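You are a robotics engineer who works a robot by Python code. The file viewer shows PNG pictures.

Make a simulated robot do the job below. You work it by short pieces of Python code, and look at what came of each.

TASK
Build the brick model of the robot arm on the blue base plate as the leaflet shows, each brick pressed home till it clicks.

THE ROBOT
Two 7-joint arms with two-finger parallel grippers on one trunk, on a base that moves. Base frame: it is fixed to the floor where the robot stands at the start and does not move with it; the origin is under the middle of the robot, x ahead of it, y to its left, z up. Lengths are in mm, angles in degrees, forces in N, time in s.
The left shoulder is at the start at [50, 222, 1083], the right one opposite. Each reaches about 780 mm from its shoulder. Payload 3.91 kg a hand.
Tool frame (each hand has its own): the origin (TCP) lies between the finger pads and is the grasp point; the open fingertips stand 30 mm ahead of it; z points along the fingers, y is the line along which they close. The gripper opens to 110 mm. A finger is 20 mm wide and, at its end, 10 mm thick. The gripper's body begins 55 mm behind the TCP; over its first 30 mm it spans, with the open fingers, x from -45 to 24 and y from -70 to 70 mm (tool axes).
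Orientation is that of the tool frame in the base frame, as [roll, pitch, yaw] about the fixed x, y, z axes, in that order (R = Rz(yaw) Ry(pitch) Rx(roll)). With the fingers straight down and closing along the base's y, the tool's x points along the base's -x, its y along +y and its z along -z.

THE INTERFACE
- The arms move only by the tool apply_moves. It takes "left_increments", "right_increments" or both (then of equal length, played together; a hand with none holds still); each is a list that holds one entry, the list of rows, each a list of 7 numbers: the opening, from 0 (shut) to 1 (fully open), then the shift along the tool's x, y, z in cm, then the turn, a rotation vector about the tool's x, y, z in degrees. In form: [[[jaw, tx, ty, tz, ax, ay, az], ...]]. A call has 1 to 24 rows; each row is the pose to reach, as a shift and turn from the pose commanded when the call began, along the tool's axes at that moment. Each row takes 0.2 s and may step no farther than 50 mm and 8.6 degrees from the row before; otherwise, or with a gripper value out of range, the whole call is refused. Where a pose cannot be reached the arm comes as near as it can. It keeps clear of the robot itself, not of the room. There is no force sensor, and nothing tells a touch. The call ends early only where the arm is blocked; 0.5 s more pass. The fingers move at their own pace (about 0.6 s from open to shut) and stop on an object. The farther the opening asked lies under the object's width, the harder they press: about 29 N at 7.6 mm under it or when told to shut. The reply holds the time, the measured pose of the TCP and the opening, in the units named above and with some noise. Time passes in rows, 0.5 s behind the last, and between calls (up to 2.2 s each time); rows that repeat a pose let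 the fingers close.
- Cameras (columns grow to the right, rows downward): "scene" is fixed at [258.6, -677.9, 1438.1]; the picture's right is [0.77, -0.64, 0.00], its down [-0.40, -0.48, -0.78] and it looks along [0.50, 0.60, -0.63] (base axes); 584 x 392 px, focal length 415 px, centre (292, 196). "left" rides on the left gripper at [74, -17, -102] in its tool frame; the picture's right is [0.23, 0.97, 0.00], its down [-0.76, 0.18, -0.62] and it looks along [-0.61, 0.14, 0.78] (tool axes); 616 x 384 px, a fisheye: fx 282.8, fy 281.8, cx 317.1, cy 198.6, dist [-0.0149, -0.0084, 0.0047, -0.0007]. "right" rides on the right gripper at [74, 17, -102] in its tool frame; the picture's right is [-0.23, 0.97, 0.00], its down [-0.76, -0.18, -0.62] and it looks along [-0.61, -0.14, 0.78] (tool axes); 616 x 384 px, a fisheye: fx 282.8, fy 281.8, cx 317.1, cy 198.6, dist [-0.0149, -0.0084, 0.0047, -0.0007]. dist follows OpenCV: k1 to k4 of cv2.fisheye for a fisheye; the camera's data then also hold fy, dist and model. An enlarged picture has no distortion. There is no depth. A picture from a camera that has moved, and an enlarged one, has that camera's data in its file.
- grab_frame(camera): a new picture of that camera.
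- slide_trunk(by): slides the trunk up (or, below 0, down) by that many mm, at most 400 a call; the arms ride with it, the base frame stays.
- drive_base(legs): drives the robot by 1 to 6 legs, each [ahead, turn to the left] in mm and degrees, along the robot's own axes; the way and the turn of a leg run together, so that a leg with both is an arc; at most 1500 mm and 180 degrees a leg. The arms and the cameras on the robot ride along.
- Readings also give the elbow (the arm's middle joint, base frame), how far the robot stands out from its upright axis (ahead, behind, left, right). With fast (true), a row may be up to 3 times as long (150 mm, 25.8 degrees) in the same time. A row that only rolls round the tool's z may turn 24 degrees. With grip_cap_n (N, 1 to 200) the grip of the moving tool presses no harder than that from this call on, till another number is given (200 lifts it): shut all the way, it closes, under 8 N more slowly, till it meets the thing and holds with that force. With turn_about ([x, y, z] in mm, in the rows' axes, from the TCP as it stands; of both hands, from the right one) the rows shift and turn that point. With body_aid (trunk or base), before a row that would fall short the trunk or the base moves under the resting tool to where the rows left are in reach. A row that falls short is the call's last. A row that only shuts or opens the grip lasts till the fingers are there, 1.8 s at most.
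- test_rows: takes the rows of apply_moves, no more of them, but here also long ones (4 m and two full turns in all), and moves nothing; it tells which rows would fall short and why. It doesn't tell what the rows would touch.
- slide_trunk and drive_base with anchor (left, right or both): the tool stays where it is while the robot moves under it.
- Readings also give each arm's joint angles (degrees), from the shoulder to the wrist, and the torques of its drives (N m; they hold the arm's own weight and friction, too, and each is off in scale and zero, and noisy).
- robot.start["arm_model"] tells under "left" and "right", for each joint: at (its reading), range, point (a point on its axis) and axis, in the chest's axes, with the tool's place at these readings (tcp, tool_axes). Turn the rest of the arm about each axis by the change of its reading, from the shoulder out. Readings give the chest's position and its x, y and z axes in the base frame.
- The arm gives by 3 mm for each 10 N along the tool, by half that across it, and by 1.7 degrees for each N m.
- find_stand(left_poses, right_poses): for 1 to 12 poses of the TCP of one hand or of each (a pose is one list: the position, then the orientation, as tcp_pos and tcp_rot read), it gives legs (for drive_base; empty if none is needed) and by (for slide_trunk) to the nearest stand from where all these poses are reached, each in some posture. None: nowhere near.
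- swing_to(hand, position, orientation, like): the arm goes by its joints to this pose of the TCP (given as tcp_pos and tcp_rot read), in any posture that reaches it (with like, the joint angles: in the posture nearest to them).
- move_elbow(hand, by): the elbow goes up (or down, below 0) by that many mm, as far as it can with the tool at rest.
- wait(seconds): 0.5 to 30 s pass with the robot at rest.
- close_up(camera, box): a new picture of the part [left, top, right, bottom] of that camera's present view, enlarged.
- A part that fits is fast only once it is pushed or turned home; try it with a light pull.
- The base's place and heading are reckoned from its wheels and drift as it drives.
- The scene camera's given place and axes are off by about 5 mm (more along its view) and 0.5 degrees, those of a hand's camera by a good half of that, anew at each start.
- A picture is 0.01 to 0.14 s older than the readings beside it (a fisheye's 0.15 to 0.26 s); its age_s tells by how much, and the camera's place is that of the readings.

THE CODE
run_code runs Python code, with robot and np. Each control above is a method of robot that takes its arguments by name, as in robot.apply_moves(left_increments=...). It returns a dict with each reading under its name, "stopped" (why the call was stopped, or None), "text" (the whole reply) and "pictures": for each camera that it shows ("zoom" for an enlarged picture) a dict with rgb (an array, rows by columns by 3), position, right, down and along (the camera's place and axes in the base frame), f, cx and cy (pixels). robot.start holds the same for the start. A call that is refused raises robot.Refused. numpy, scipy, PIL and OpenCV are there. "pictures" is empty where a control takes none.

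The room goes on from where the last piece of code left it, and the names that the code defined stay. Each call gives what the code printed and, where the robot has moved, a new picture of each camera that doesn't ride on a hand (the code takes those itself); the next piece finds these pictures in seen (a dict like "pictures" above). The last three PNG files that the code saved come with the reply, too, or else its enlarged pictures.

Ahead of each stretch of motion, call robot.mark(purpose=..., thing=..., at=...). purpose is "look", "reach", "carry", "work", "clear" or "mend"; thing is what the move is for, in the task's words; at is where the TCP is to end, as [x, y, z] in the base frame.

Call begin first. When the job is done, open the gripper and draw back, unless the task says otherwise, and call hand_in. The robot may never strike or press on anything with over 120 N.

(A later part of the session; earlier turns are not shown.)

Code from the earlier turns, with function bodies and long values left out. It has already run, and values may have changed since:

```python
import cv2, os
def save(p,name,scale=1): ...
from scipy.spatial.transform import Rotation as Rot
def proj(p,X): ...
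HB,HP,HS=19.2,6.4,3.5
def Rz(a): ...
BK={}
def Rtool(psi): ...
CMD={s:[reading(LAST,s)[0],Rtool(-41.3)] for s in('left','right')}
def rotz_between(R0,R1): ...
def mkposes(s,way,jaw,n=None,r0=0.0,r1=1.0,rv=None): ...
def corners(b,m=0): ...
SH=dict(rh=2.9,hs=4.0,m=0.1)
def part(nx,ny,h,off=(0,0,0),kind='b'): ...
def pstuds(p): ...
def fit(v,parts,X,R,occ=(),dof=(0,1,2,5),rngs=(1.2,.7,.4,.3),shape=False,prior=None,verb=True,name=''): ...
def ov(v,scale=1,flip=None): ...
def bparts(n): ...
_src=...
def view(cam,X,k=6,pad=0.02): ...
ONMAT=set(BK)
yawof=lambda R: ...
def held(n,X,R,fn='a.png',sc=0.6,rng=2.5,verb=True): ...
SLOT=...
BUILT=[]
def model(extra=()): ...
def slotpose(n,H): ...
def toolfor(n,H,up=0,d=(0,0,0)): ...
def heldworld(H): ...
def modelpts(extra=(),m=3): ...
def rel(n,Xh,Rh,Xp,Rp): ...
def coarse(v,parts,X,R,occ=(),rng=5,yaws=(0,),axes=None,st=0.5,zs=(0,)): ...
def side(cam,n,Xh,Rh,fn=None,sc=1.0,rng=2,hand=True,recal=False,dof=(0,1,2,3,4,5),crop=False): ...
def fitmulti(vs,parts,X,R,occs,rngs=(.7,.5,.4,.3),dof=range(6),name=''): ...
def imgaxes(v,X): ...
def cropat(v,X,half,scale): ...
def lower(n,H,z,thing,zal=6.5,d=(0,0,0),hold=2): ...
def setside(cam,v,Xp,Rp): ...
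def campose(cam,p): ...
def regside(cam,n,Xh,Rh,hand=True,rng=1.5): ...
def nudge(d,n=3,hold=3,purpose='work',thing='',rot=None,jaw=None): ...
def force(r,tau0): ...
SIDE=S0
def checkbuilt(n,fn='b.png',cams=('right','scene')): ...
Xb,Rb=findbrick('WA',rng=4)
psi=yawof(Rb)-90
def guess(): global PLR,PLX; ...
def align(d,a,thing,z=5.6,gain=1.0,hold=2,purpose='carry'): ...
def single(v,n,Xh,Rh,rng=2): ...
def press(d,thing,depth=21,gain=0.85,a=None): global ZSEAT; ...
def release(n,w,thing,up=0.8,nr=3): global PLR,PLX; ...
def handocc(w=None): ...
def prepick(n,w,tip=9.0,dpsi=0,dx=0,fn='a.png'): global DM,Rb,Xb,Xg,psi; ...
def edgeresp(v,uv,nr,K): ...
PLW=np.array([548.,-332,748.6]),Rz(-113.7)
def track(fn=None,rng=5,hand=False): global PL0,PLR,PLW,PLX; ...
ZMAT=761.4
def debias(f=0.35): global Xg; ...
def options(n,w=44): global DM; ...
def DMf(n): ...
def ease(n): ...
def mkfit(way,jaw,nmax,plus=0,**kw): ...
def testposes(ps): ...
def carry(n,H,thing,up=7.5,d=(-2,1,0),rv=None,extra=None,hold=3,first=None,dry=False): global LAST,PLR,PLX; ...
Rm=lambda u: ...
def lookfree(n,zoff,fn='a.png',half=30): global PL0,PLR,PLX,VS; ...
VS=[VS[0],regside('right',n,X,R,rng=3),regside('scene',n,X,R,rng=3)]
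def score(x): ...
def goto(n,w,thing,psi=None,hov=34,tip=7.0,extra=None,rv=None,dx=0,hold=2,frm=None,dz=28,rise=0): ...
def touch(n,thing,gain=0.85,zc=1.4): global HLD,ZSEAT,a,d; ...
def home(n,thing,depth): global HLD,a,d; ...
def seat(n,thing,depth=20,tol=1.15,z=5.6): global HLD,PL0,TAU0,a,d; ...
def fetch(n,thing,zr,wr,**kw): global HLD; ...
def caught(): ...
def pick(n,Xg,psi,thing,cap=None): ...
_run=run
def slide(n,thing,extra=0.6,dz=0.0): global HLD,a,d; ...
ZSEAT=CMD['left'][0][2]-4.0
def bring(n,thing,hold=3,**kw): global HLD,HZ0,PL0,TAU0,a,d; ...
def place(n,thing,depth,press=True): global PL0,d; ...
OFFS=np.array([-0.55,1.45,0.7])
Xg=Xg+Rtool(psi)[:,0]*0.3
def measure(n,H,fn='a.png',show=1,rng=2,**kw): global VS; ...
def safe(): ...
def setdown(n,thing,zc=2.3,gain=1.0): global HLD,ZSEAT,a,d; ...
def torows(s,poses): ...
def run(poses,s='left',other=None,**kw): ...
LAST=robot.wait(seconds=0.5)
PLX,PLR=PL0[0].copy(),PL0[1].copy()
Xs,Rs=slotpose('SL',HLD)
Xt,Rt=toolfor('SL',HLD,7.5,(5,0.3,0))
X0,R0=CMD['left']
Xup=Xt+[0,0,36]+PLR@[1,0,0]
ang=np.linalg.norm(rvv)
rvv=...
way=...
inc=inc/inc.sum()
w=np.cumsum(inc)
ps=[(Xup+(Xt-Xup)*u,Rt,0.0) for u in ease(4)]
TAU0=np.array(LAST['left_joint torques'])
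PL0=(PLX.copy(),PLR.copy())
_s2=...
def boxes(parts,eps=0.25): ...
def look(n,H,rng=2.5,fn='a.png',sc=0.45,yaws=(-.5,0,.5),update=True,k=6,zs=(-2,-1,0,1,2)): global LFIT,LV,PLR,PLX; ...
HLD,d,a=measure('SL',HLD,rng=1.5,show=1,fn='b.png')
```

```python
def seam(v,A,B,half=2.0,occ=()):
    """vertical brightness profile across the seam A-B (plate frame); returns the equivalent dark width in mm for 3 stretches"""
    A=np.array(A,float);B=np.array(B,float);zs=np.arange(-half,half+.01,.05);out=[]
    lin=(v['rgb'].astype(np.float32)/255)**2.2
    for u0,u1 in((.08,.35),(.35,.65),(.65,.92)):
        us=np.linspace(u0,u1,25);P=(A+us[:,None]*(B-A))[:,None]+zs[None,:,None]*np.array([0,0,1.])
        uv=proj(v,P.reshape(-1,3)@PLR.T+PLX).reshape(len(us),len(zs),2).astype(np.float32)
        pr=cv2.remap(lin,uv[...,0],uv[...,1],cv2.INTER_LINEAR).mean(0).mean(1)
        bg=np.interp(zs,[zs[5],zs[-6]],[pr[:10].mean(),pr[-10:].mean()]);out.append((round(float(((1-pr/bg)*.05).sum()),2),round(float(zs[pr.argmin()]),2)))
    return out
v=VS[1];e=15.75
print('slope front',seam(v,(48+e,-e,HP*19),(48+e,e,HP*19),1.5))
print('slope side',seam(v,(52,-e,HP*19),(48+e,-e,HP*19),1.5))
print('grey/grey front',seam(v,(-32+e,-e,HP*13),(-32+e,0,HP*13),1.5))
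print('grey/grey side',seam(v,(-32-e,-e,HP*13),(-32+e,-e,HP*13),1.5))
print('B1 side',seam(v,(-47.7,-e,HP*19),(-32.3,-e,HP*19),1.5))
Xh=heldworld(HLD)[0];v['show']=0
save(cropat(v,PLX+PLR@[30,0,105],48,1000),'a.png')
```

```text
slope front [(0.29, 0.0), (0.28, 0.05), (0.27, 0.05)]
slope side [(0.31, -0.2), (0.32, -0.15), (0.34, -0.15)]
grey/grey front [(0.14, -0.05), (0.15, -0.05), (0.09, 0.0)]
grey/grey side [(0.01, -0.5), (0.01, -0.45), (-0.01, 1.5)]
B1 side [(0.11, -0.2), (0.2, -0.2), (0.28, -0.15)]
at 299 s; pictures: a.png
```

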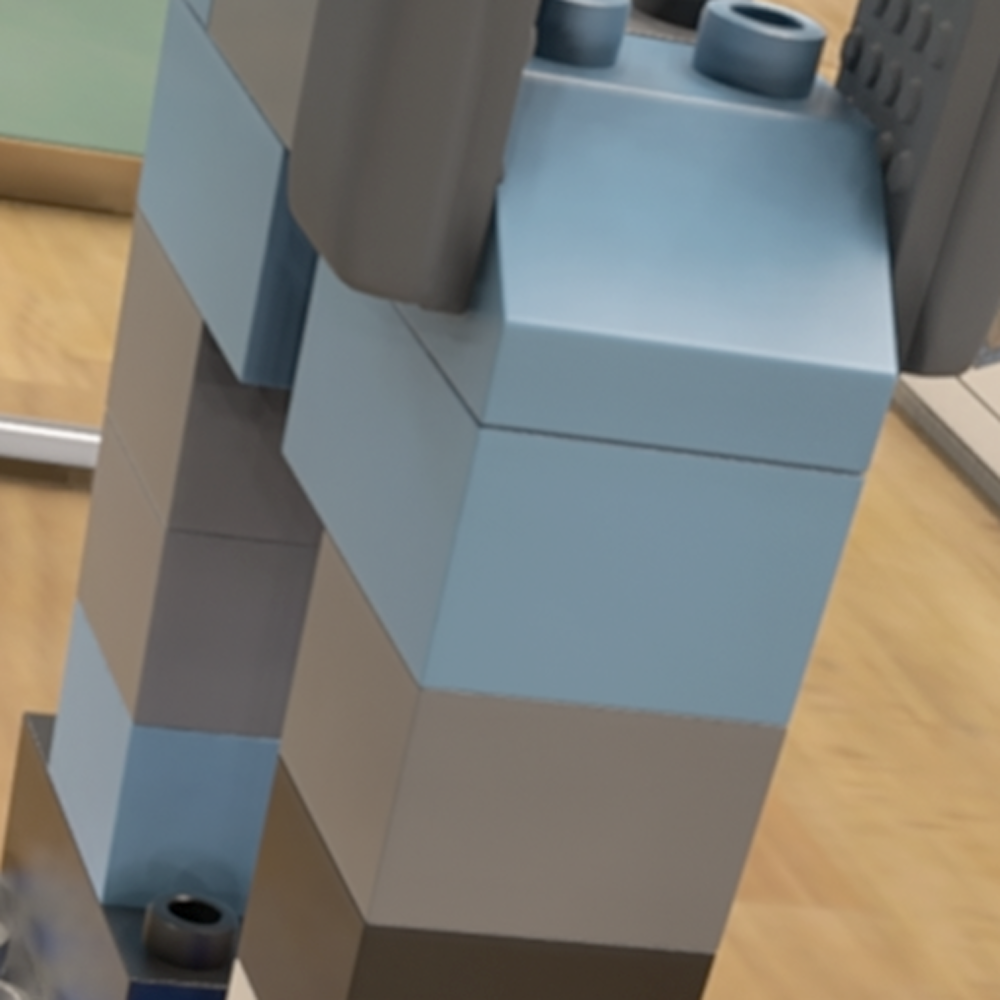

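```python
r=nudge([0,0,-4.5],n=1,hold=2,thing='light blue slope brick: press home');print(force(r,TAU0))
guess();HLD,d,a=measure('SL',HLD,rng=2.5,show=0,fn=None);v=VS[1]
print('slope front',seam(v,(48+e,-e,HP*19),(48+e,e,HP*19),1.5))
print('slope side',seam(v,(52,-e,HP*19),(48+e,-e,HP*19),1.5))
print('grey/grey front',seam(v,(-32+e,-e,HP*13),(-32+e,0,HP*13),1.5))
print('B1 side',seam(v,(-47.7,-e,HP*19),(-32.3,-e,HP*19),1.5))
save(cropat(v,PLX+PLR@[30,0,105],48,700),'a.png')
```

```text
t 300.1 cmd [ 522.3 -369.2  888.8] read-cmd [ 0.8  0.2 17.9] [ 0.14 -0.06  0.01] w 30.7 q [ 80.  -1. -85.  72.  79. -92.   2.] chest z 1137.3  
tau [0.73, -2.19, -4.27, 1.18, -0.24, 1.12, -0.24] q [80.1, -0.8, -84.7, 72.4, 79.0, -92.1, 1.6]
[-1.87307162 -0.75363212 30.78142305]
held X [ 521.92 -371.26  853.09] ypr [-112.23   -0.54    1.01] n 138 inl 0.64 mad 0.19px 
model X [ 540.31 -326.04  731.83] ypr [-1.1277e+02  2.5000e-01  2.0000e-02] n 1833 inl 0.62 mad 0.58px 
  right model shift [ 0.28  0.26 -0.22] [-0.02 -0.02 -0.03] inl 0.73
  scene model shift [ 0.02 -0.   -0.  ] [ 0.01  0.02 -0.  ] inl 0.91
los 0.1 left n137 inl0.69 mad0.03mm; right n155 inl0.65 mad0.11mm; scene n111 inl0.43 mad0.08mm
JOINT REL [ 0.01  0.09 -0.05] tilt/yaw [ 0.11 -0.29 -0.1 ] in tool [-1.66 -0.11 35.64]
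slope front [(0.22, -0.1), (0.21, -0.05), (0.21, 0.0)]
slope side [(0.25, -0.3), (0.26, -0.25), (0.3, -0.25)]
grey/grey front [(0.14, -0.05), (0.12, 0.0), (0.1, 0.0)]
B1 side [(0.15, -0.2), (0.22, -0.15), (0.26, -0.1)]
at 300 s; pictures: scene, a.png
```

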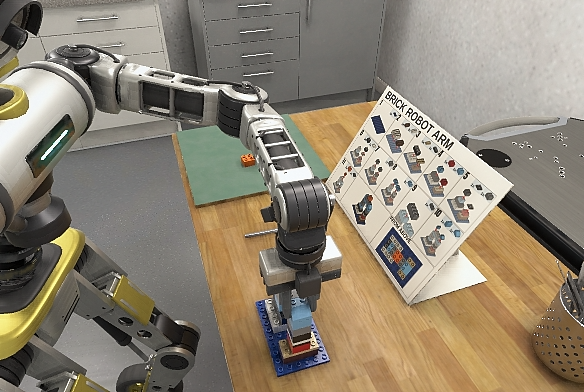

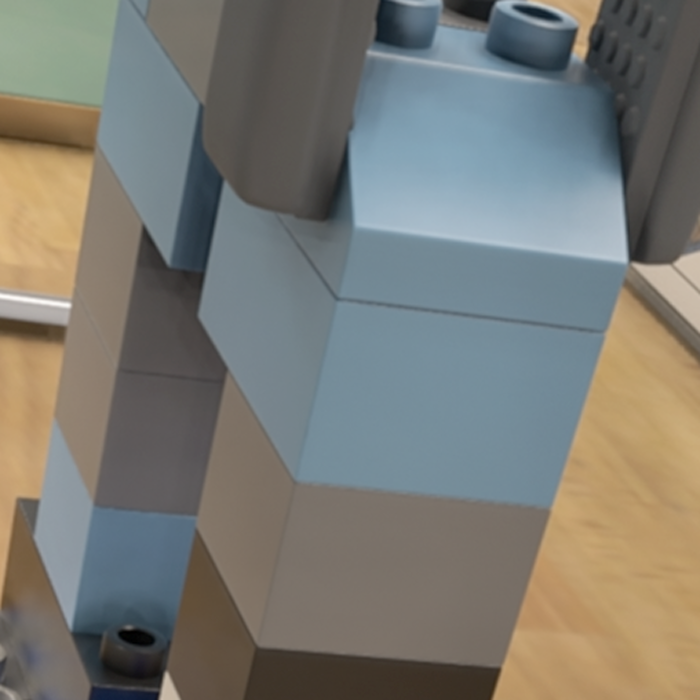

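```python
release('SL',43,'light blue slope brick',up=0.0)
BUILT.remove('SL');PL0=(PLW[0]+OFFS,PLW[1]);d,a=lookfree('SL',0,fn=None);BUILT.append('SL');v=VS[1]
def seams(v):
    print('slope front',seam(v,(48+e,-e,HP*19),(48+e,e,HP*19),1.5))
    print('slope side',seam(v,(52,-e,HP*19),(48+e,-e,HP*19),1.5))
    print('grey/grey front',seam(v,(-32+e,-e,HP*13),(-32+e,0,HP*13),1.5))
    print('B1 side',seam(v,(-47.7,-e,HP*19),(-32.3,-e,HP*19),1.5))
seams(v);save(cropat(v,PLX+PLR@[10,0,70],85,1100),'a.png')
```

```text
t 301.4 cmd [ 522.3 -369.2  906.3] read-cmd [0.8 0.5 0.8] [0.18 0.03 0.01] w 42.6 q [ 80.  -0. -84.  73.  79. -92.   2.] chest z 1136.2  
model X [ 538.54 -326.04  749.13] ypr [-113.11    0.19    0.33] n 1928 inl 0.75 mad 0.48px 
  right model shift [-0.42 -1.64  0.38] [-0.03 -0.15 -0.35] inl 0.31
  scene model shift [ 0.49 -2.05  0.32] [ 0.09 -0.09 -0.4 ] inl 0.89
 left n207 inl0.37 mad0.05mm; right n178 inl0.54 mad0.08mm; scene n142 inl0.36 mad0.07mm
PART REL [-0.38 -2.39 -0.26] [0.52 0.71 0.02]
slope front [(0.21, 0.0), (0.19, 0.1), (0.14, 0.2)]
slope side [(0.01, 1.5), (-0.08, -1.5), (0.01, -0.7)]
grey/grey front [(0.18, 0.0), (0.11, 0.05), (0.14, 0.1)]
B1 side [(0.02, -1.5), (0.04, 0.5), (0.01, 0.95)]
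at 301 s; pictures: scene, a.png
```

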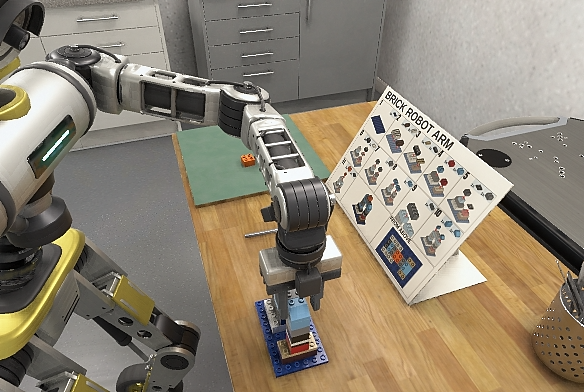

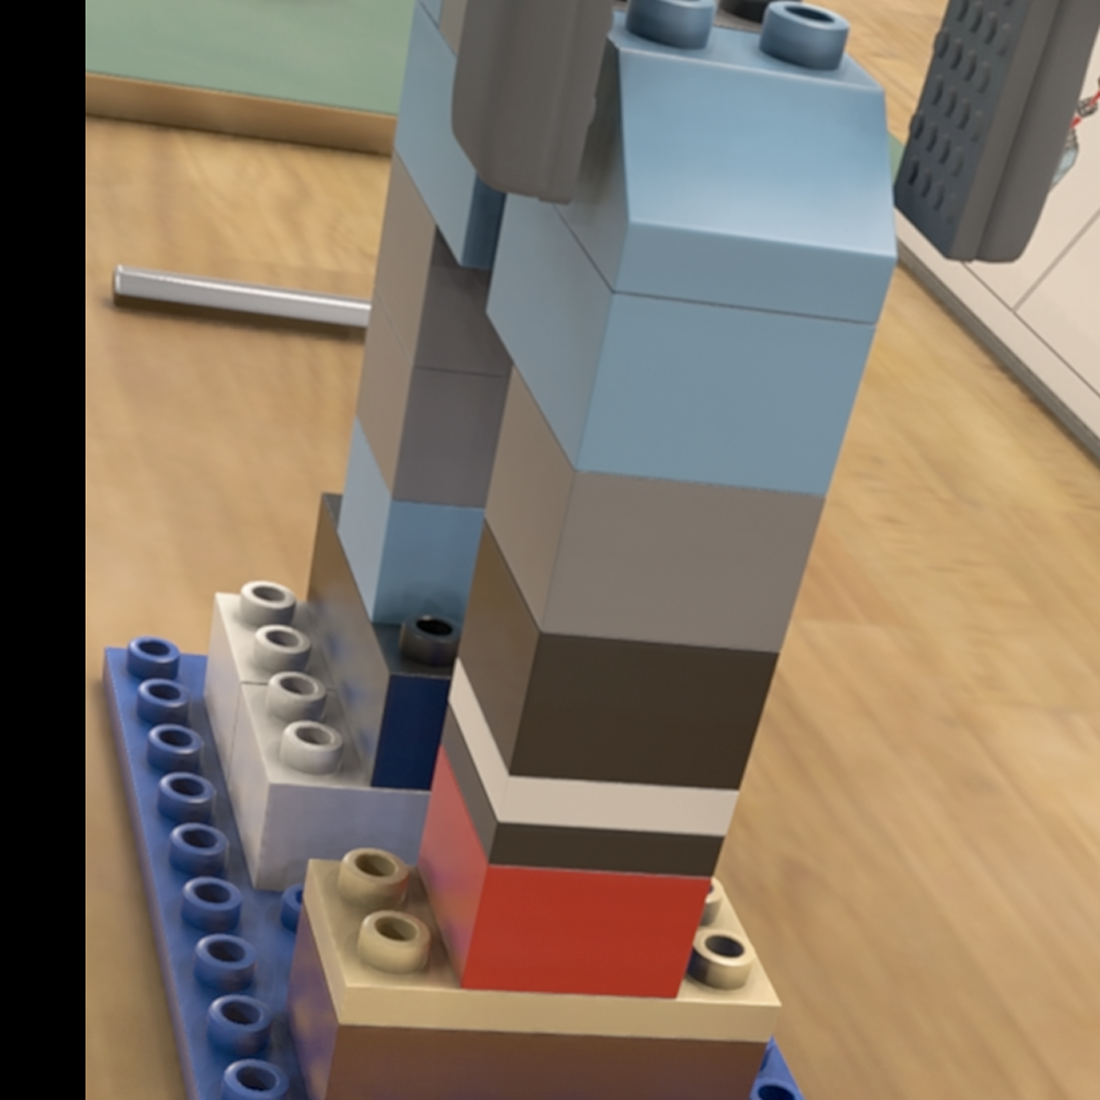

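```python
goto('KP2',44,'black 2x2 plate',psi=-113.75,tip=3.5,hov=32,dz=24,extra=[np.array([735,30,945.])])
prepick('KP2',44,tip=3.5)
track();checkbuilt('SL',fn=None)
```

```text
24 rows
t 306.4 cmd [893.7 373.9 826.9] read-cmd [-0.1 -0.3 -0.5] [ 0.    0.   -0.05] w 43.6 q [  59.   89.  -93.   45.  115.  -67. -122.] chest z 1136.6  
KP2 X [894.7  373.07 760.56] ypr [-25.61   0.55   1.  ] n 282 inl 0.79 mad 0.26px 
  vs map [ 4.8 -2.5 -1.4]
grasp [894.7 373.1 794.1] -115.6 [(200.2, 'O')]
plate moved [ 0.07 -1.96  0.  ] -0.4 inl 0.74 now [ 538.9 -326.3  748.6] -112.91
  right model shift [0.03 0.01 0.03] [0.15 0.06 0.05] inl 0.71
  scene model shift [0.34 0.08 0.65] [0.31 0.02 0.02] inl 0.89
 right n232 inl0.69 mad0.07mm; scene n262 inl0.77 mad0.08mm
PLACED SL [-0.23  0.06 -0.2 ] [ 0.32  0.57 -0.38]
at 306 s; pictures: scene, a.png
```

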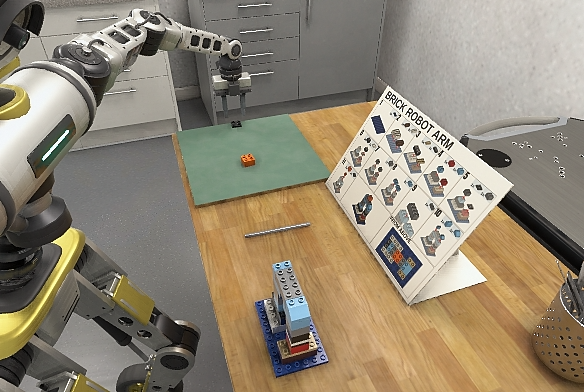

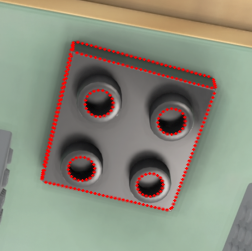

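```python
exec(_s2.replace('9.3','6.15'))
def boxes(parts,eps=0.25):
    B=[]
    for p in parts:
        a,b=p['nx']*8-SH['m']-eps,p['ny']*8-SH['m']-eps
        if p['kind']=='s':
            B.append((p['off']+[-a,-b,eps],p['off']+[0,b,p['h']-eps]))
            for k in range(4): B.append((p['off']+[0,-b,eps],p['off']+[(k+1)*a/4,b,p['h']-3.2*(k+1)-eps-.1]))
        else: B.append((p['off']+[-a,-b,eps],p['off']+[a,b,p['h']-eps]))
        for c in pstuds(p): B.append((c+[-4.7,-4.7,0],c+[4.7,4.7,SH['hs']-0.1]))
    return np.array(B)
track(fn='b.png')
debias(0.4);Xg[2]=795.8
pick('KP2',Xg,psi,'black 2x2 plate')
HLD=held('KP2',np.r_[Xb[:2],762.5],Rb,fn='a.png',rng=3,sc=.4)
```

```text
plate moved [ 0.   -0.01  0.  ] -0.0 inl 0.74 now [ 538.9 -326.3  748.6] -112.92
t 308.6 cmd [894.7 373.  795.8] read-cmd [-0.8 -0.7 -0.7] [ 0.09 -0.04 -0.09] w 30.7 q [  54.   84.  -94.   40.  121.  -63. -126.] chest z 1136.6  
held KP2 X [894.59 373.18 763.03] ypr [-25.57   2.91   0.91] n 199 inl 0.73 mad 0.43px 
  in tool [ 0.18 -0.15 32.77]
at 309 s; pictures: scene, b.png, a.png
```

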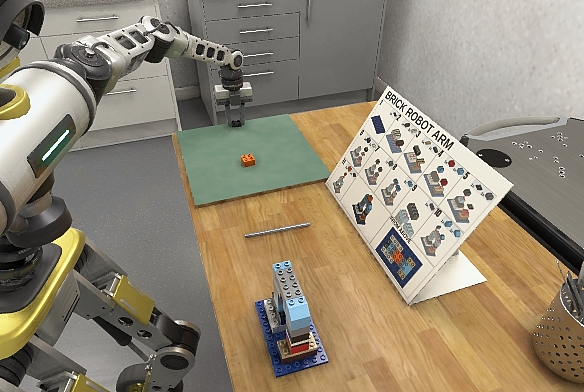

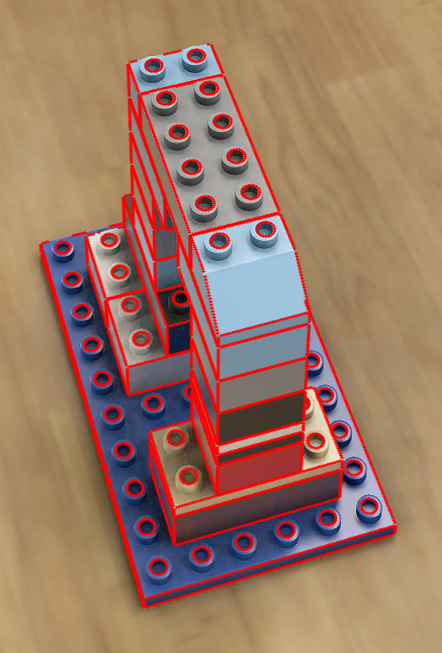

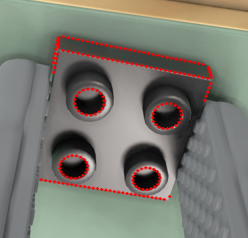

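```python
bring('KP2','black 2x2 plate',d=(-1.2,0.3,0),extra=[np.array([735,30,935.])])
place('KP2','black 2x2 plate',12,press=False)
```

```text
24 rows
t 313.6 cmd [ 537.9 -323.   930.3] read-cmd [ 1.4 -1.1 -1.6] [ 0.09  0.19 -0.04] w 30.7 q [ 81.  10. -83.  89.  78. -95.   7.] chest z 1140.9  
held X [ 539.11 -324.11  897.54] ypr [-23.    -0.05  -0.71] n 199 inl 0.84 mad 0.38px 
model X [ 538.64 -324.5   750.43] ypr [-113.06    0.27    0.25] n 3023 inl 0.72 mad 0.52px 
  right model shift [0.17 0.02 0.02] [0.13 0.03 0.05] inl 0.67
  scene model shift [0.25 0.07 0.49] [0.24 0.02 0.01] inl 0.86
los 0.7 left n199 inl0.95 mad0.05mm; right n168 inl0.71 mad0.11mm; scene n177 inl0.90 mad0.08mm
JOINT REL [-1.66  0.73  6.92] tilt/yaw [-0.29 -0.45 -0.08] in tool [ 0.38 -0.23 32.2 ]
hover - prior [-0.44  0.1   1.13]
t 315.8 cmd [ 536.1 -324.6  924.4] read-cmd [ 0.8 -0.9  1.6] [-0.4  -0.05 -0.11] w 30.7 q [ 80.   9. -83.  89.  77. -95.   7.] chest z 1141.0  
F [1.4 0.4 3.1]
held X [ 537.64 -325.59  891.59] ypr [-22.91  -0.33  -0.29] n 200 inl 0.84 mad 0.38px 
model X [ 537.93 -324.01  748.1 ] ypr [-112.96    0.5    -0.14] n 3035 inl 0.71 mad 0.50px 
  right model shift [-0.2  -0.02 -0.27] [-0.05 -0.02  0.  ] inl 0.69
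  scene model shift [ 0.22 -0.2   0.04] [-0.   -0.01 -0.  ] inl 0.87
los 0.8 left n199 inl0.93 mad0.06mm; right n166 inl0.69 mad0.10mm; scene n179 inl0.87 mad0.08mm
JOINT REL [-0.13 -0.23  3.39] tilt/yaw [ 0.33 -0.33 -0.05] in tool [ 0.37 -0.28 32.15]
at 316 s; pictures: scene, a.png
```

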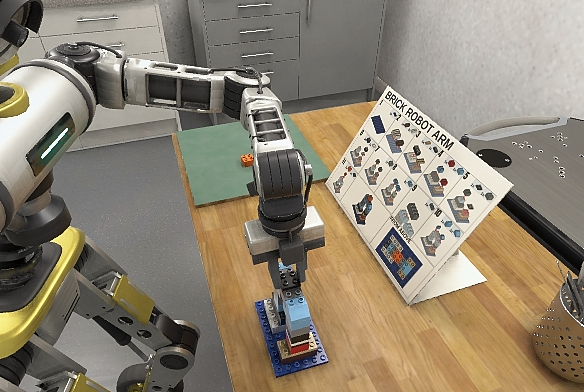

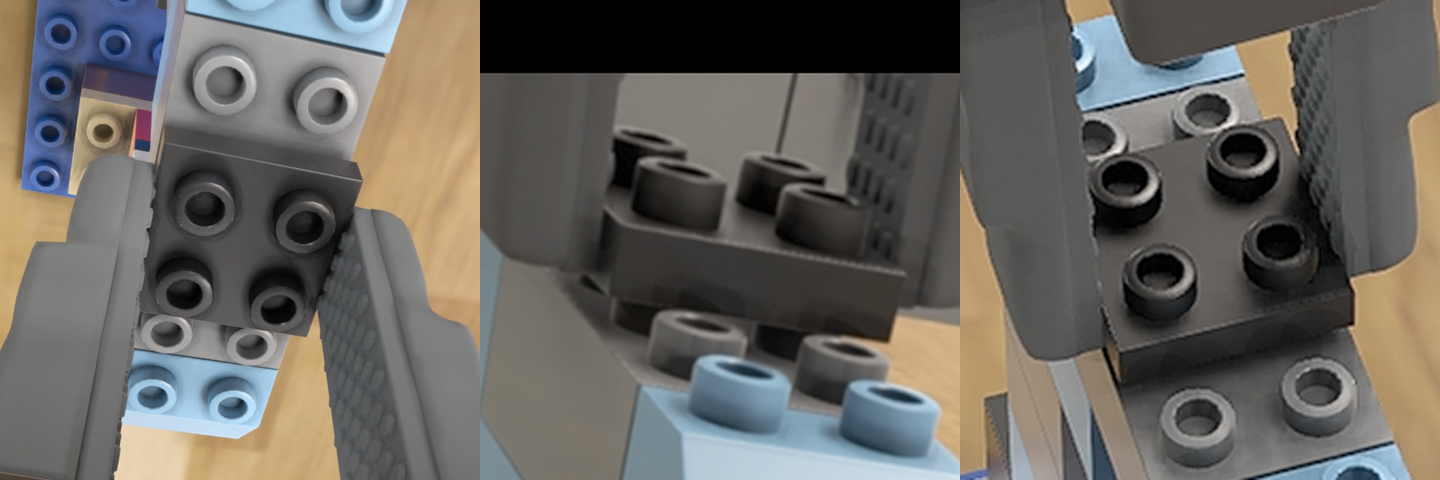

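```python
home('KP2','black 2x2 plate',13)
```

```text
t 316.9 cmd [ 536.1 -324.6  909.6] read-cmd [ 0.2  0.1 13.1] [-0.34 -0.18 -0.21] w 30.7 q [ 80.   9. -84.  89.  76. -94.   7.] chest z 1140.2  
F [-3.8 -0.7 26.4]
held X [ 537.68 -325.35  877.25] ypr [-22.92  -0.21   0.64] n 198 inl 0.81 mad 0.42px 
model X [ 537.69 -323.51  736.94] ypr [-113.02    0.6    -0.29] n 3027 inl 0.69 mad 0.53px 
  right model shift [ 0.69  0.63 -0.51] [-0.06  0.13  0.02] inl 0.69
  scene model shift [-0.22  0.04 -0.36] [-0.02  0.06  0.02] inl 0.86
los 0.5 left n178 inl0.99 mad0.04mm; right n140 inl0.71 mad0.11mm; scene n179 inl0.96 mad0.08mm
JOINT REL [-0.06 -0.19 -0.06] tilt/yaw [ 0.25  0.39 -0.1 ] in tool [ 0.45 -0.28 31.98]
at 317 s; pictures: scene, a.png
```

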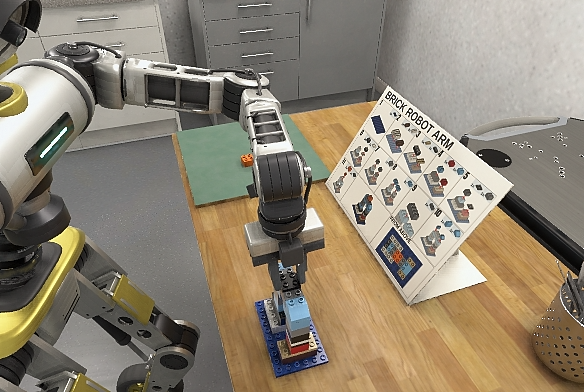

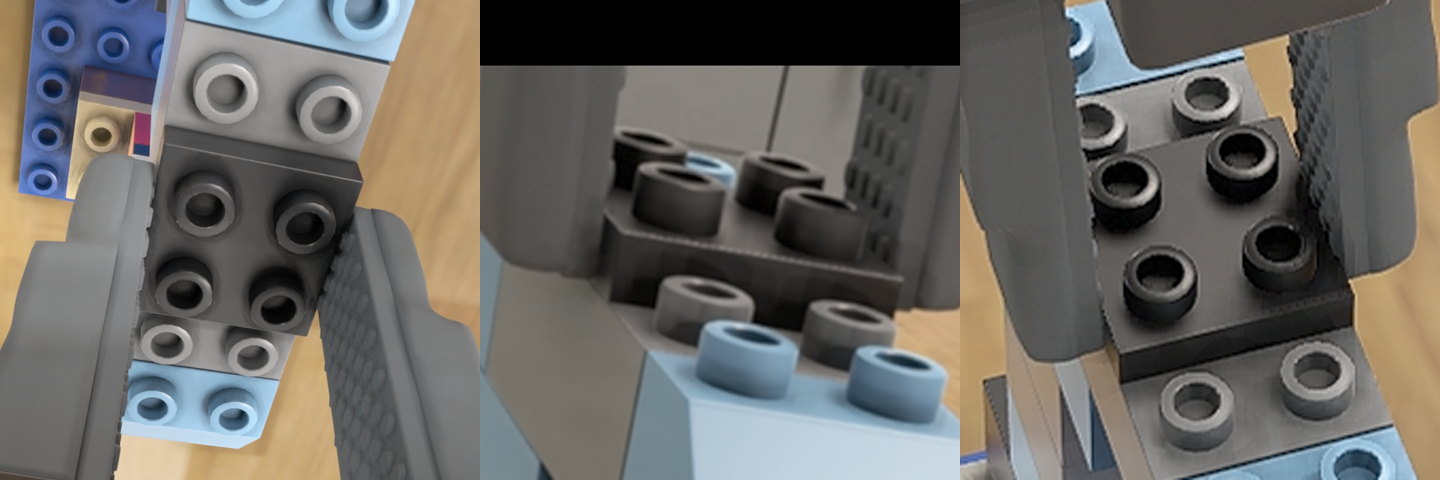

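```python
release('KP2',43,'black 2x2 plate',up=0.4)
goto('O',46,'orange 2x2 brick',psi=-106,extra=[np.array([700,-50,950.])])
prepick('O',46,tip=7);Xg[2]=ZMAT+37.6
track();checkbuilt('KP2',fn=None)
```

```text
t 318.2 cmd [ 536.1 -324.6  922.8] read-cmd [-1.  -0.2 -0.6] [-0.17 -0.03  0.09] w 42.9 q [ 80.   9. -83.  89.  77. -94.   7.] chest z 1140.1  
18 rows
t 322.0 cmd [795.1 166.7 832.4] read-cmd [ 1.7 -0.7 -0.3] [-0.34 -0.11 -0.1 ] w 45.8 q [ 59.  97. -84. 102.  88. -64. -59.] chest z 1137.4  
O X [793.41 165.99 760.55] ypr [-15.75   0.46   0.33] n 318 inl 0.82 mad 0.29px 
  vs map [ 0.2 -1.4 -1.5]
grasp [793.4 166.  797.5] -105.8 []
plate moved [ 0.17 -0.34  0.  ] 0.01 inl 0.73 now [ 538.6 -326.3  748.6] -112.91
  right model shift [0.12 0.   0.08] [0.15 0.04 0.05] inl 0.68
  scene model shift [0.3  0.06 0.56] [0.27 0.01 0.03] inl 0.88
 right n207 inl0.79 mad0.10mm; scene n263 inl0.94 mad0.07mm
PLACED KP2 [-0.08 -0.12 -0.11] [0.16 0.27 0.04]
at 322 s; pictures: scene, a.png
```

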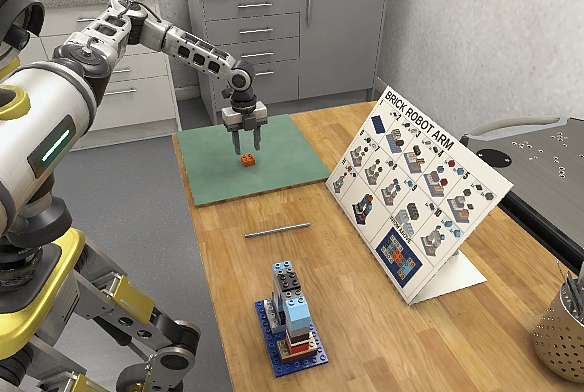

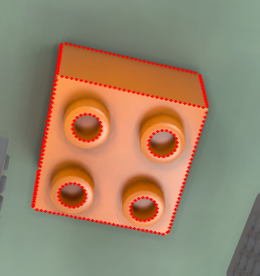

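```python
debias(0.5)
fetch('O','orange 2x2 brick',(35,40),31.5,d=(-1.2,0.3,0),extra=[np.array([700,-50,945.])])
place('O','orange 2x2 brick',14)
```

```text
t 324.0 cmd [794.2 165.6 799. ] read-cmd [-0.3 -1.7 -0.7] [-0.22 -0.04  0.05] w 30.4 q [ 56.  94. -87. 100.  87. -59. -58.] chest z 1137.4  
held O X [794.26 165.94 761.6 ] ypr [-15.94   0.45   0.23] n 206 inl 0.80 mad 0.22px 
  in tool [ 0.29 -0.06 37.4 ]
20 rows
t 328.1 cmd [ 538.7 -324.2  941.4] read-cmd [-2.2  0.7  1. ] [ 0.   -0.    0.22] w 30.4 q [ 82.   9. -81.  87.  81. -97.   6.] chest z 1139.5  
held X [ 538.66 -323.97  903.81] ypr [-23.09   0.66   0.45] n 206 inl 0.80 mad 0.38px 
model X [ 539.06 -325.54  749.44] ypr [-1.1336e+02  2.9000e-01  5.0000e-02] n 3044 inl 0.66 mad 0.48px 
  right model shift [-0.1   0.   -0.15] [-0.05 -0.01 -0.  ] inl 0.65
  scene model shift [-0.14  0.02 -0.19] [-0.03  0.02 -0.  ] inl 0.85
los 0.5 left n207 inl0.97 mad0.06mm; right n146 inl0.89 mad0.07mm; scene n186 inl0.88 mad0.10mm
JOINT REL [-2.3  -1.01  7.62] tilt/yaw [-0.69  0.15  0.03] in tool [ 0.43 -0.27 37.13]
hover - prior [0.19 1.23 0.14]
t 329.8 cmd [ 537.6 -325.9  935.5] read-cmd [-0.4 -0.6  1.2] [ 0.12  0.15 -0.24] w 30.4 q [ 81.   8. -82.  87.  80. -96.   5.] chest z 1139.5  
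F [-0.7  0.2  3. ]
held X [ 537.81 -325.8   898.19] ypr [-23.31   0.41   0.17] n 206 inl 0.78 mad 0.38px 
model X [ 539.09 -325.47  747.8 ] ypr [-112.91    0.3     0.26] n 2957 inl 0.65 mad 0.49px 
  right model shift [ 0.26  0.55 -0.15] [-0.05 -0.02 -0.05] inl 0.66
  scene model shift [ 0.26  0.41 -0.05] [-0.02 -0.01 -0.05] inl 0.85
los -0.1 left n206 inl0.96 mad0.04mm; right n208 inl0.75 mad0.11mm; scene n186 inl0.95 mad0.06mm
JOINT REL [ 0.03 -0.33  3.13] tilt/yaw [-0.32 -0.11 -0.39] in tool [ 0.29 -0.29 37.34]
t 330.9 cmd [ 537.6 -325.9  919.7] read-cmd [ 0.1 -1.1 14.5] [-0.01  0.09 -0.24] w 30.4 q [ 81.   8. -82.  86.  80. -96.   5.] chest z 1140.3  
F [-2.2 -0.5 25.9]
held X [ 537.97 -325.91  882.27] ypr [-2.314e+01 -1.000e-02  3.200e-01] n 206 inl 0.83 mad 0.38px 
model X [ 538.69 -324.93  735.33] ypr [-1.1293e+02  4.2000e-01  5.0000e-02] n 2929 inl 0.66 mad 0.50px 
  right model shift [ 0.44  0.73 -0.53] [-0.05  0.11  0.02] inl 0.67
  scene model shift [-0.05  0.02 -0.08] [0.03 0.05 0.  ] inl 0.84
los 0.2 left n207 inl0.98 mad0.04mm; right n212 inl0.60 mad0.14mm; scene n183 inl0.96 mad0.08mm
JOINT REL [ 0.02 -0.3  -0.15] tilt/yaw [-0.12 -0.05 -0.45] in tool [ 0.35 -0.29 37.31]
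at 331 s; pictures: scene, a.png
```

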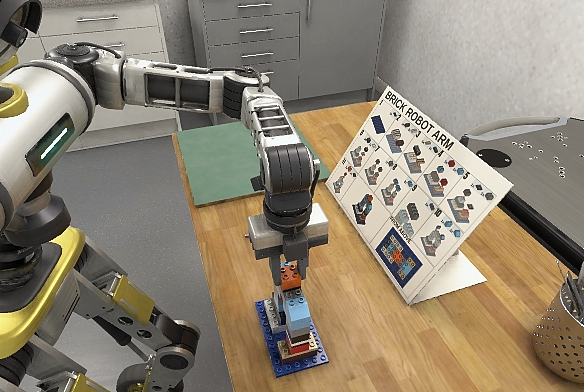

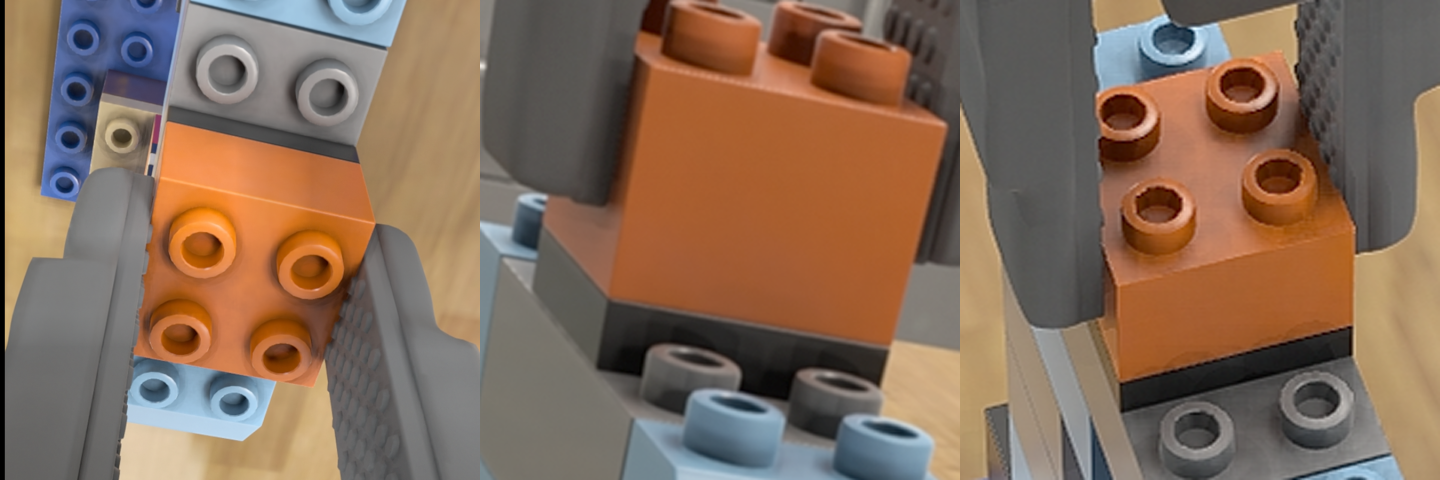

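```python
r=nudge([0,0,ZSEAT+2.2-CMD['left'][0][2]],n=4,hold=3,thing='brick model: light pull');print(force(r,TAU0))
S0={k:[x.copy() for x in v] for k,v in SIDE.items()}
PLkeep=PL0;PL0=(PL0[0]+[0,0,1.8],PL0[1]);guess()
for c in SIDE: SIDE[c][0]=SIDE[c][0]-[0,0,1.8]
HLD2,d,a=measure('O',HLD,rng=2.5,show=0,fn=None)
save(np.hstack([cropat(v,PLX+PLR@[0,0,80],115,700) for v in VS[1:]]),'a.png')
```

```text
t 332.4 cmd [ 537.6 -326.   935.9] read-cmd [ 0.4 -0.7  0.2] [ 0.22  0.11 -0.14] w 30.4 q [ 81.   9. -82.  87.  80. -96.   5.] chest z 1139.6  
tau [10.82, -2.45, 8.97, 2.62, -0.14, -0.13, -0.21] q [81.1, 8.6, -81.5, 87.0, 80.2, -96.5, 5.4]
[-2.3078834   0.76658014 -0.97754659]
held X [ 537.9  -325.97  898.46] ypr [-23.16   0.09   0.38] n 206 inl 0.83 mad 0.38px 
model X [ 538.79 -325.27  751.44] ypr [-112.93    0.35    0.14] n 2916 inl 0.67 mad 0.52px 
  right model shift [-1.13 -2.23  1.11] [-0.03  0.04 -0.04] inl 0.68
  scene model shift [-0.5  -1.17  1.02] [-0.17  0.03 -0.03] inl 0.87
los 0.1 left n206 inl0.96 mad0.05mm; right n213 inl0.66 mad0.11mm; scene n185 inl0.95 mad0.06mm
JOINT REL [ 0.   -0.26 -0.11] tilt/yaw [-0.16  0.12 -0.4 ] in tool [ 0.35 -0.24 37.36]
at 332 s; pictures: scene, a.png
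```

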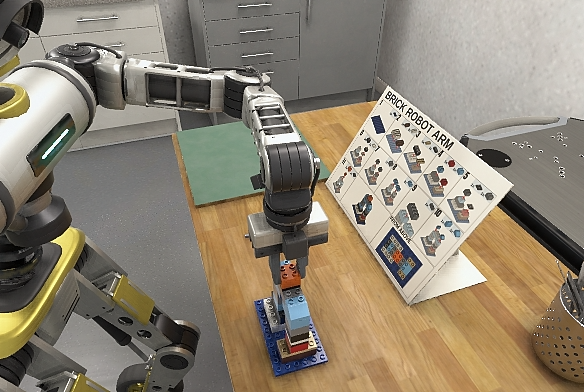

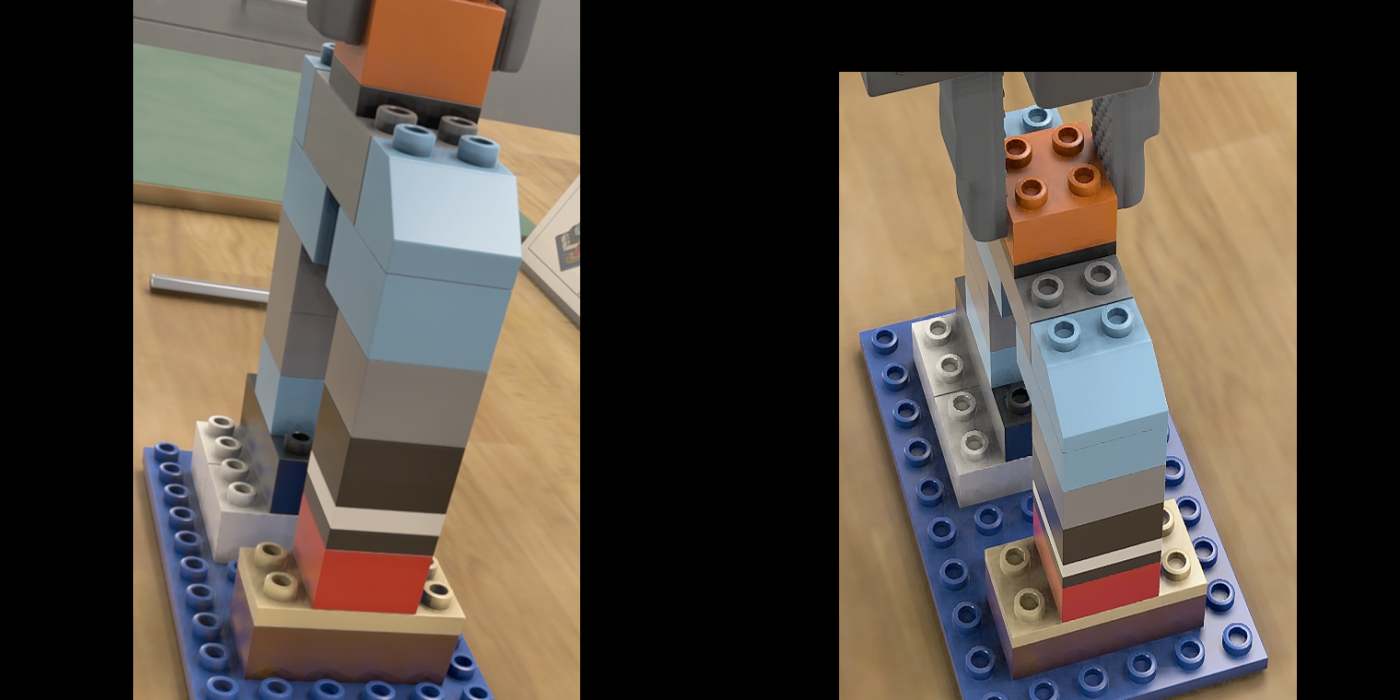

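```python
SIDE=S0;PL0=PLkeep
release('O',44,'orange 2x2 brick',up=-1.2,nr=2)
X0,R0=CMD['left'];Xe=np.array([635,-150,1000.])
ps=mkfit([X0+[0,0,28],X0+[0,0,58],np.r_[X0[:2]+.3*(Xe-X0)[:2],1000],(Xe,Rtool(-113))],lambda u:0.4+0.6*np.clip((u-.1)/.6,0,1),23,plus=2);testposes(ps)
robot.mark(purpose='clear',thing='brick model',at=list(map(float,Xe)));run(ps+[ps[-1]]*2)
track()
vs=[]
X=PLX+PLR@SLOT['O']['off'];BUILT.remove('O')
vs=[regside(c,'O',X,PLR,hand=False,rng=3) for c in('right','scene')];BUILT.append('O')
import io,contextlib
for n in BUILT:
    R=PLR@Rz(90 if (BK[n]['nx']!=SLOT[n]['nx']) else 0);X=PLX+PLR@SLOT[n]['off']
    oc=[(boxes([part(10,6,HP)]+[SLOT[k] for k in BUILT if k!=n],eps=.6),PLX,PLR)]
    with contextlib.redirect_stdout(io.StringIO()):
        X1,R1=fitmulti(vs,bparts(n),X,R,[oc]*2,dof=(0,1,2))
    print(n,rel(n,X1,R1,PLX,PLR)[0].round(2),end='; ')
for v in vs: v['show']=0
seams(vs[0])
save(np.hstack([cropat(v,PLX+PLR@[0,0,82],h,800) for v,h in zip(vs,(105,115))]),'a.png')
```

```text
t 333.5 cmd [ 537.6 -326.   932.7] read-cmd [-0.7 -0.9 -0.5] [ 0.09  0.06 -0.14] w 44.5 q [ 81.   9. -82.  87.  80. -96.   5.] chest z 1139.6  
t 335.8 cmd [ 635. -150. 1000.] read-cmd [-0.3 -1.2  1. ] [-0.32  0.03 -0.1 ] w 110.1 q [  86.   47.  -75.  116.   93. -102.   -2.] chest z 1140.0  
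plate moved [ 0.17 -0.45  0.  ] -0.08 inl 0.72 now [ 538.1 -326.3  748.6] -112.99
  right model shift [ 0.09  0.04 -0.09] [0.12 0.01 0.06] inl 0.67
  scene model shift [0.31 0.09 0.6 ] [0.3  0.02 0.02] inl 0.86
WB [-0.04 -0.03 -0.08]; WA [-0.06  0.03 -0.02]; BR [0.02 0.01 0.07]; K4 [-0.03  0.09  0.06]; T [-0.08  0.11 -0.24]; R [ 0.17 -0.02  0.42]; B2 [0.01 0.05 0.12]; KP1 [0.01 0.07 0.07]; GC [ 0.08 -0.02 -0.07]; WP [-0.14  0.17 -0.3 ]; K2 [-0.03  0.11 -0.06]; GB [ 0.09 -0.05  0.25]; GA [-0.07 -0.03  0.06]; B3A [-0.13 -0.03 -0.4 ]; B3B [ 0.14 -0.21  0.03]; G4 [ 0.78 -0.24  0.3 ]; B1 [-0.05 -0.16  0.14]; SL [-0.2   0.11 -0.25]; KP2 [-0.1  -0.12 -0.11]; O [-0.05 -0.19 -0.15]; slope front [(0.18, 0.05), (0.17, 0.1), (0.16, 0.15)]
slope side [(0.14, -0.25), (0.13, -0.2), (0.08, -0.2)]
grey/grey front [(0.13, 0.0), (0.19, 0.0), (0.04, 0.05)]
B1 side [(0.13, -0.35), (0.22, -0.25), (0.28, -0.15)]
at 336 s; pictures: scene, a.png
```

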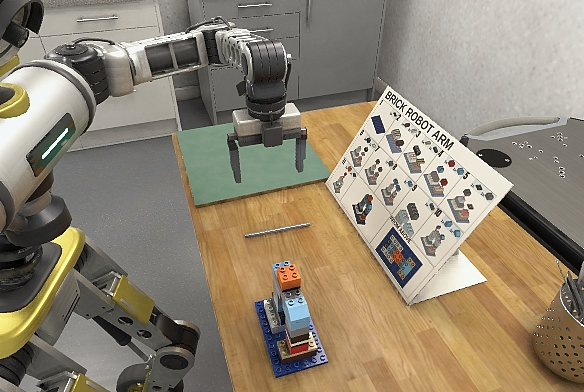

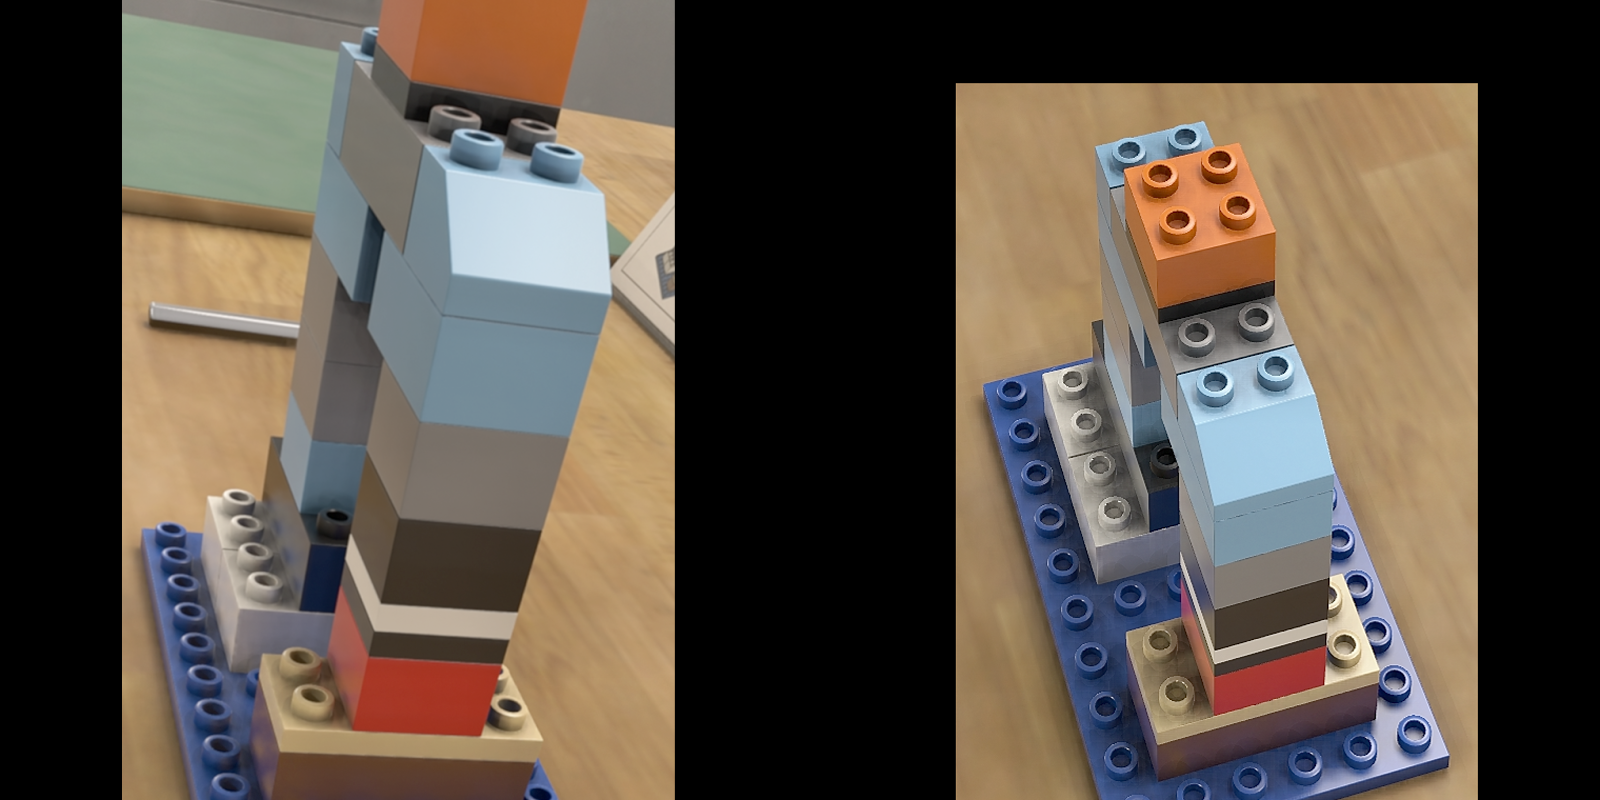

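```python
v=view('left',modelpts(),k=5);save((255*(v['rgb']/255.)**0.8).astype(np.uint8),'a.png',1.2)
print(LAST['left_grip_width'],LAST['right_grip_width'],np.linalg.norm(PLW[0][:2]-[558,-334.4]))
```

```text
110.1 110.1 21.50612923920173
at 336 s; pictures: a.png
```

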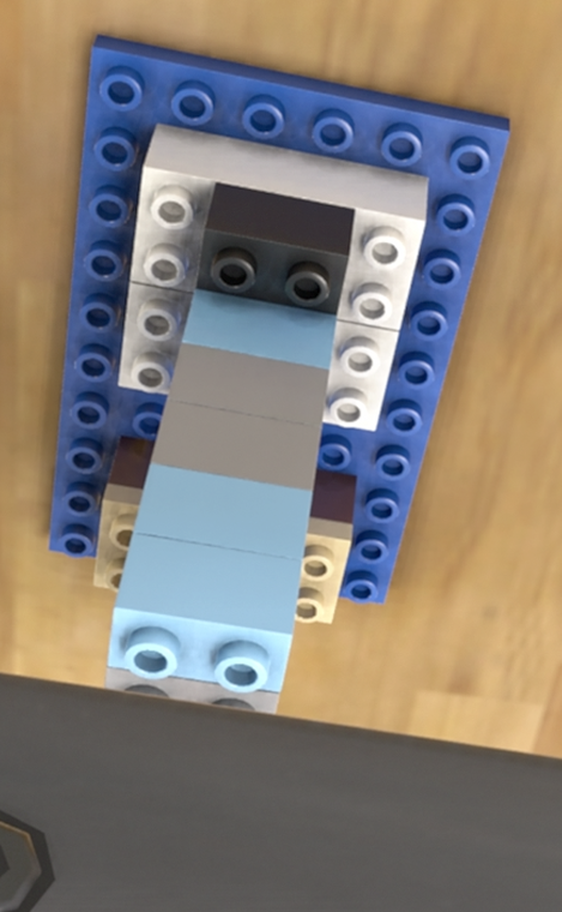

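Request:
hand_in()

```text
Handed in.
```

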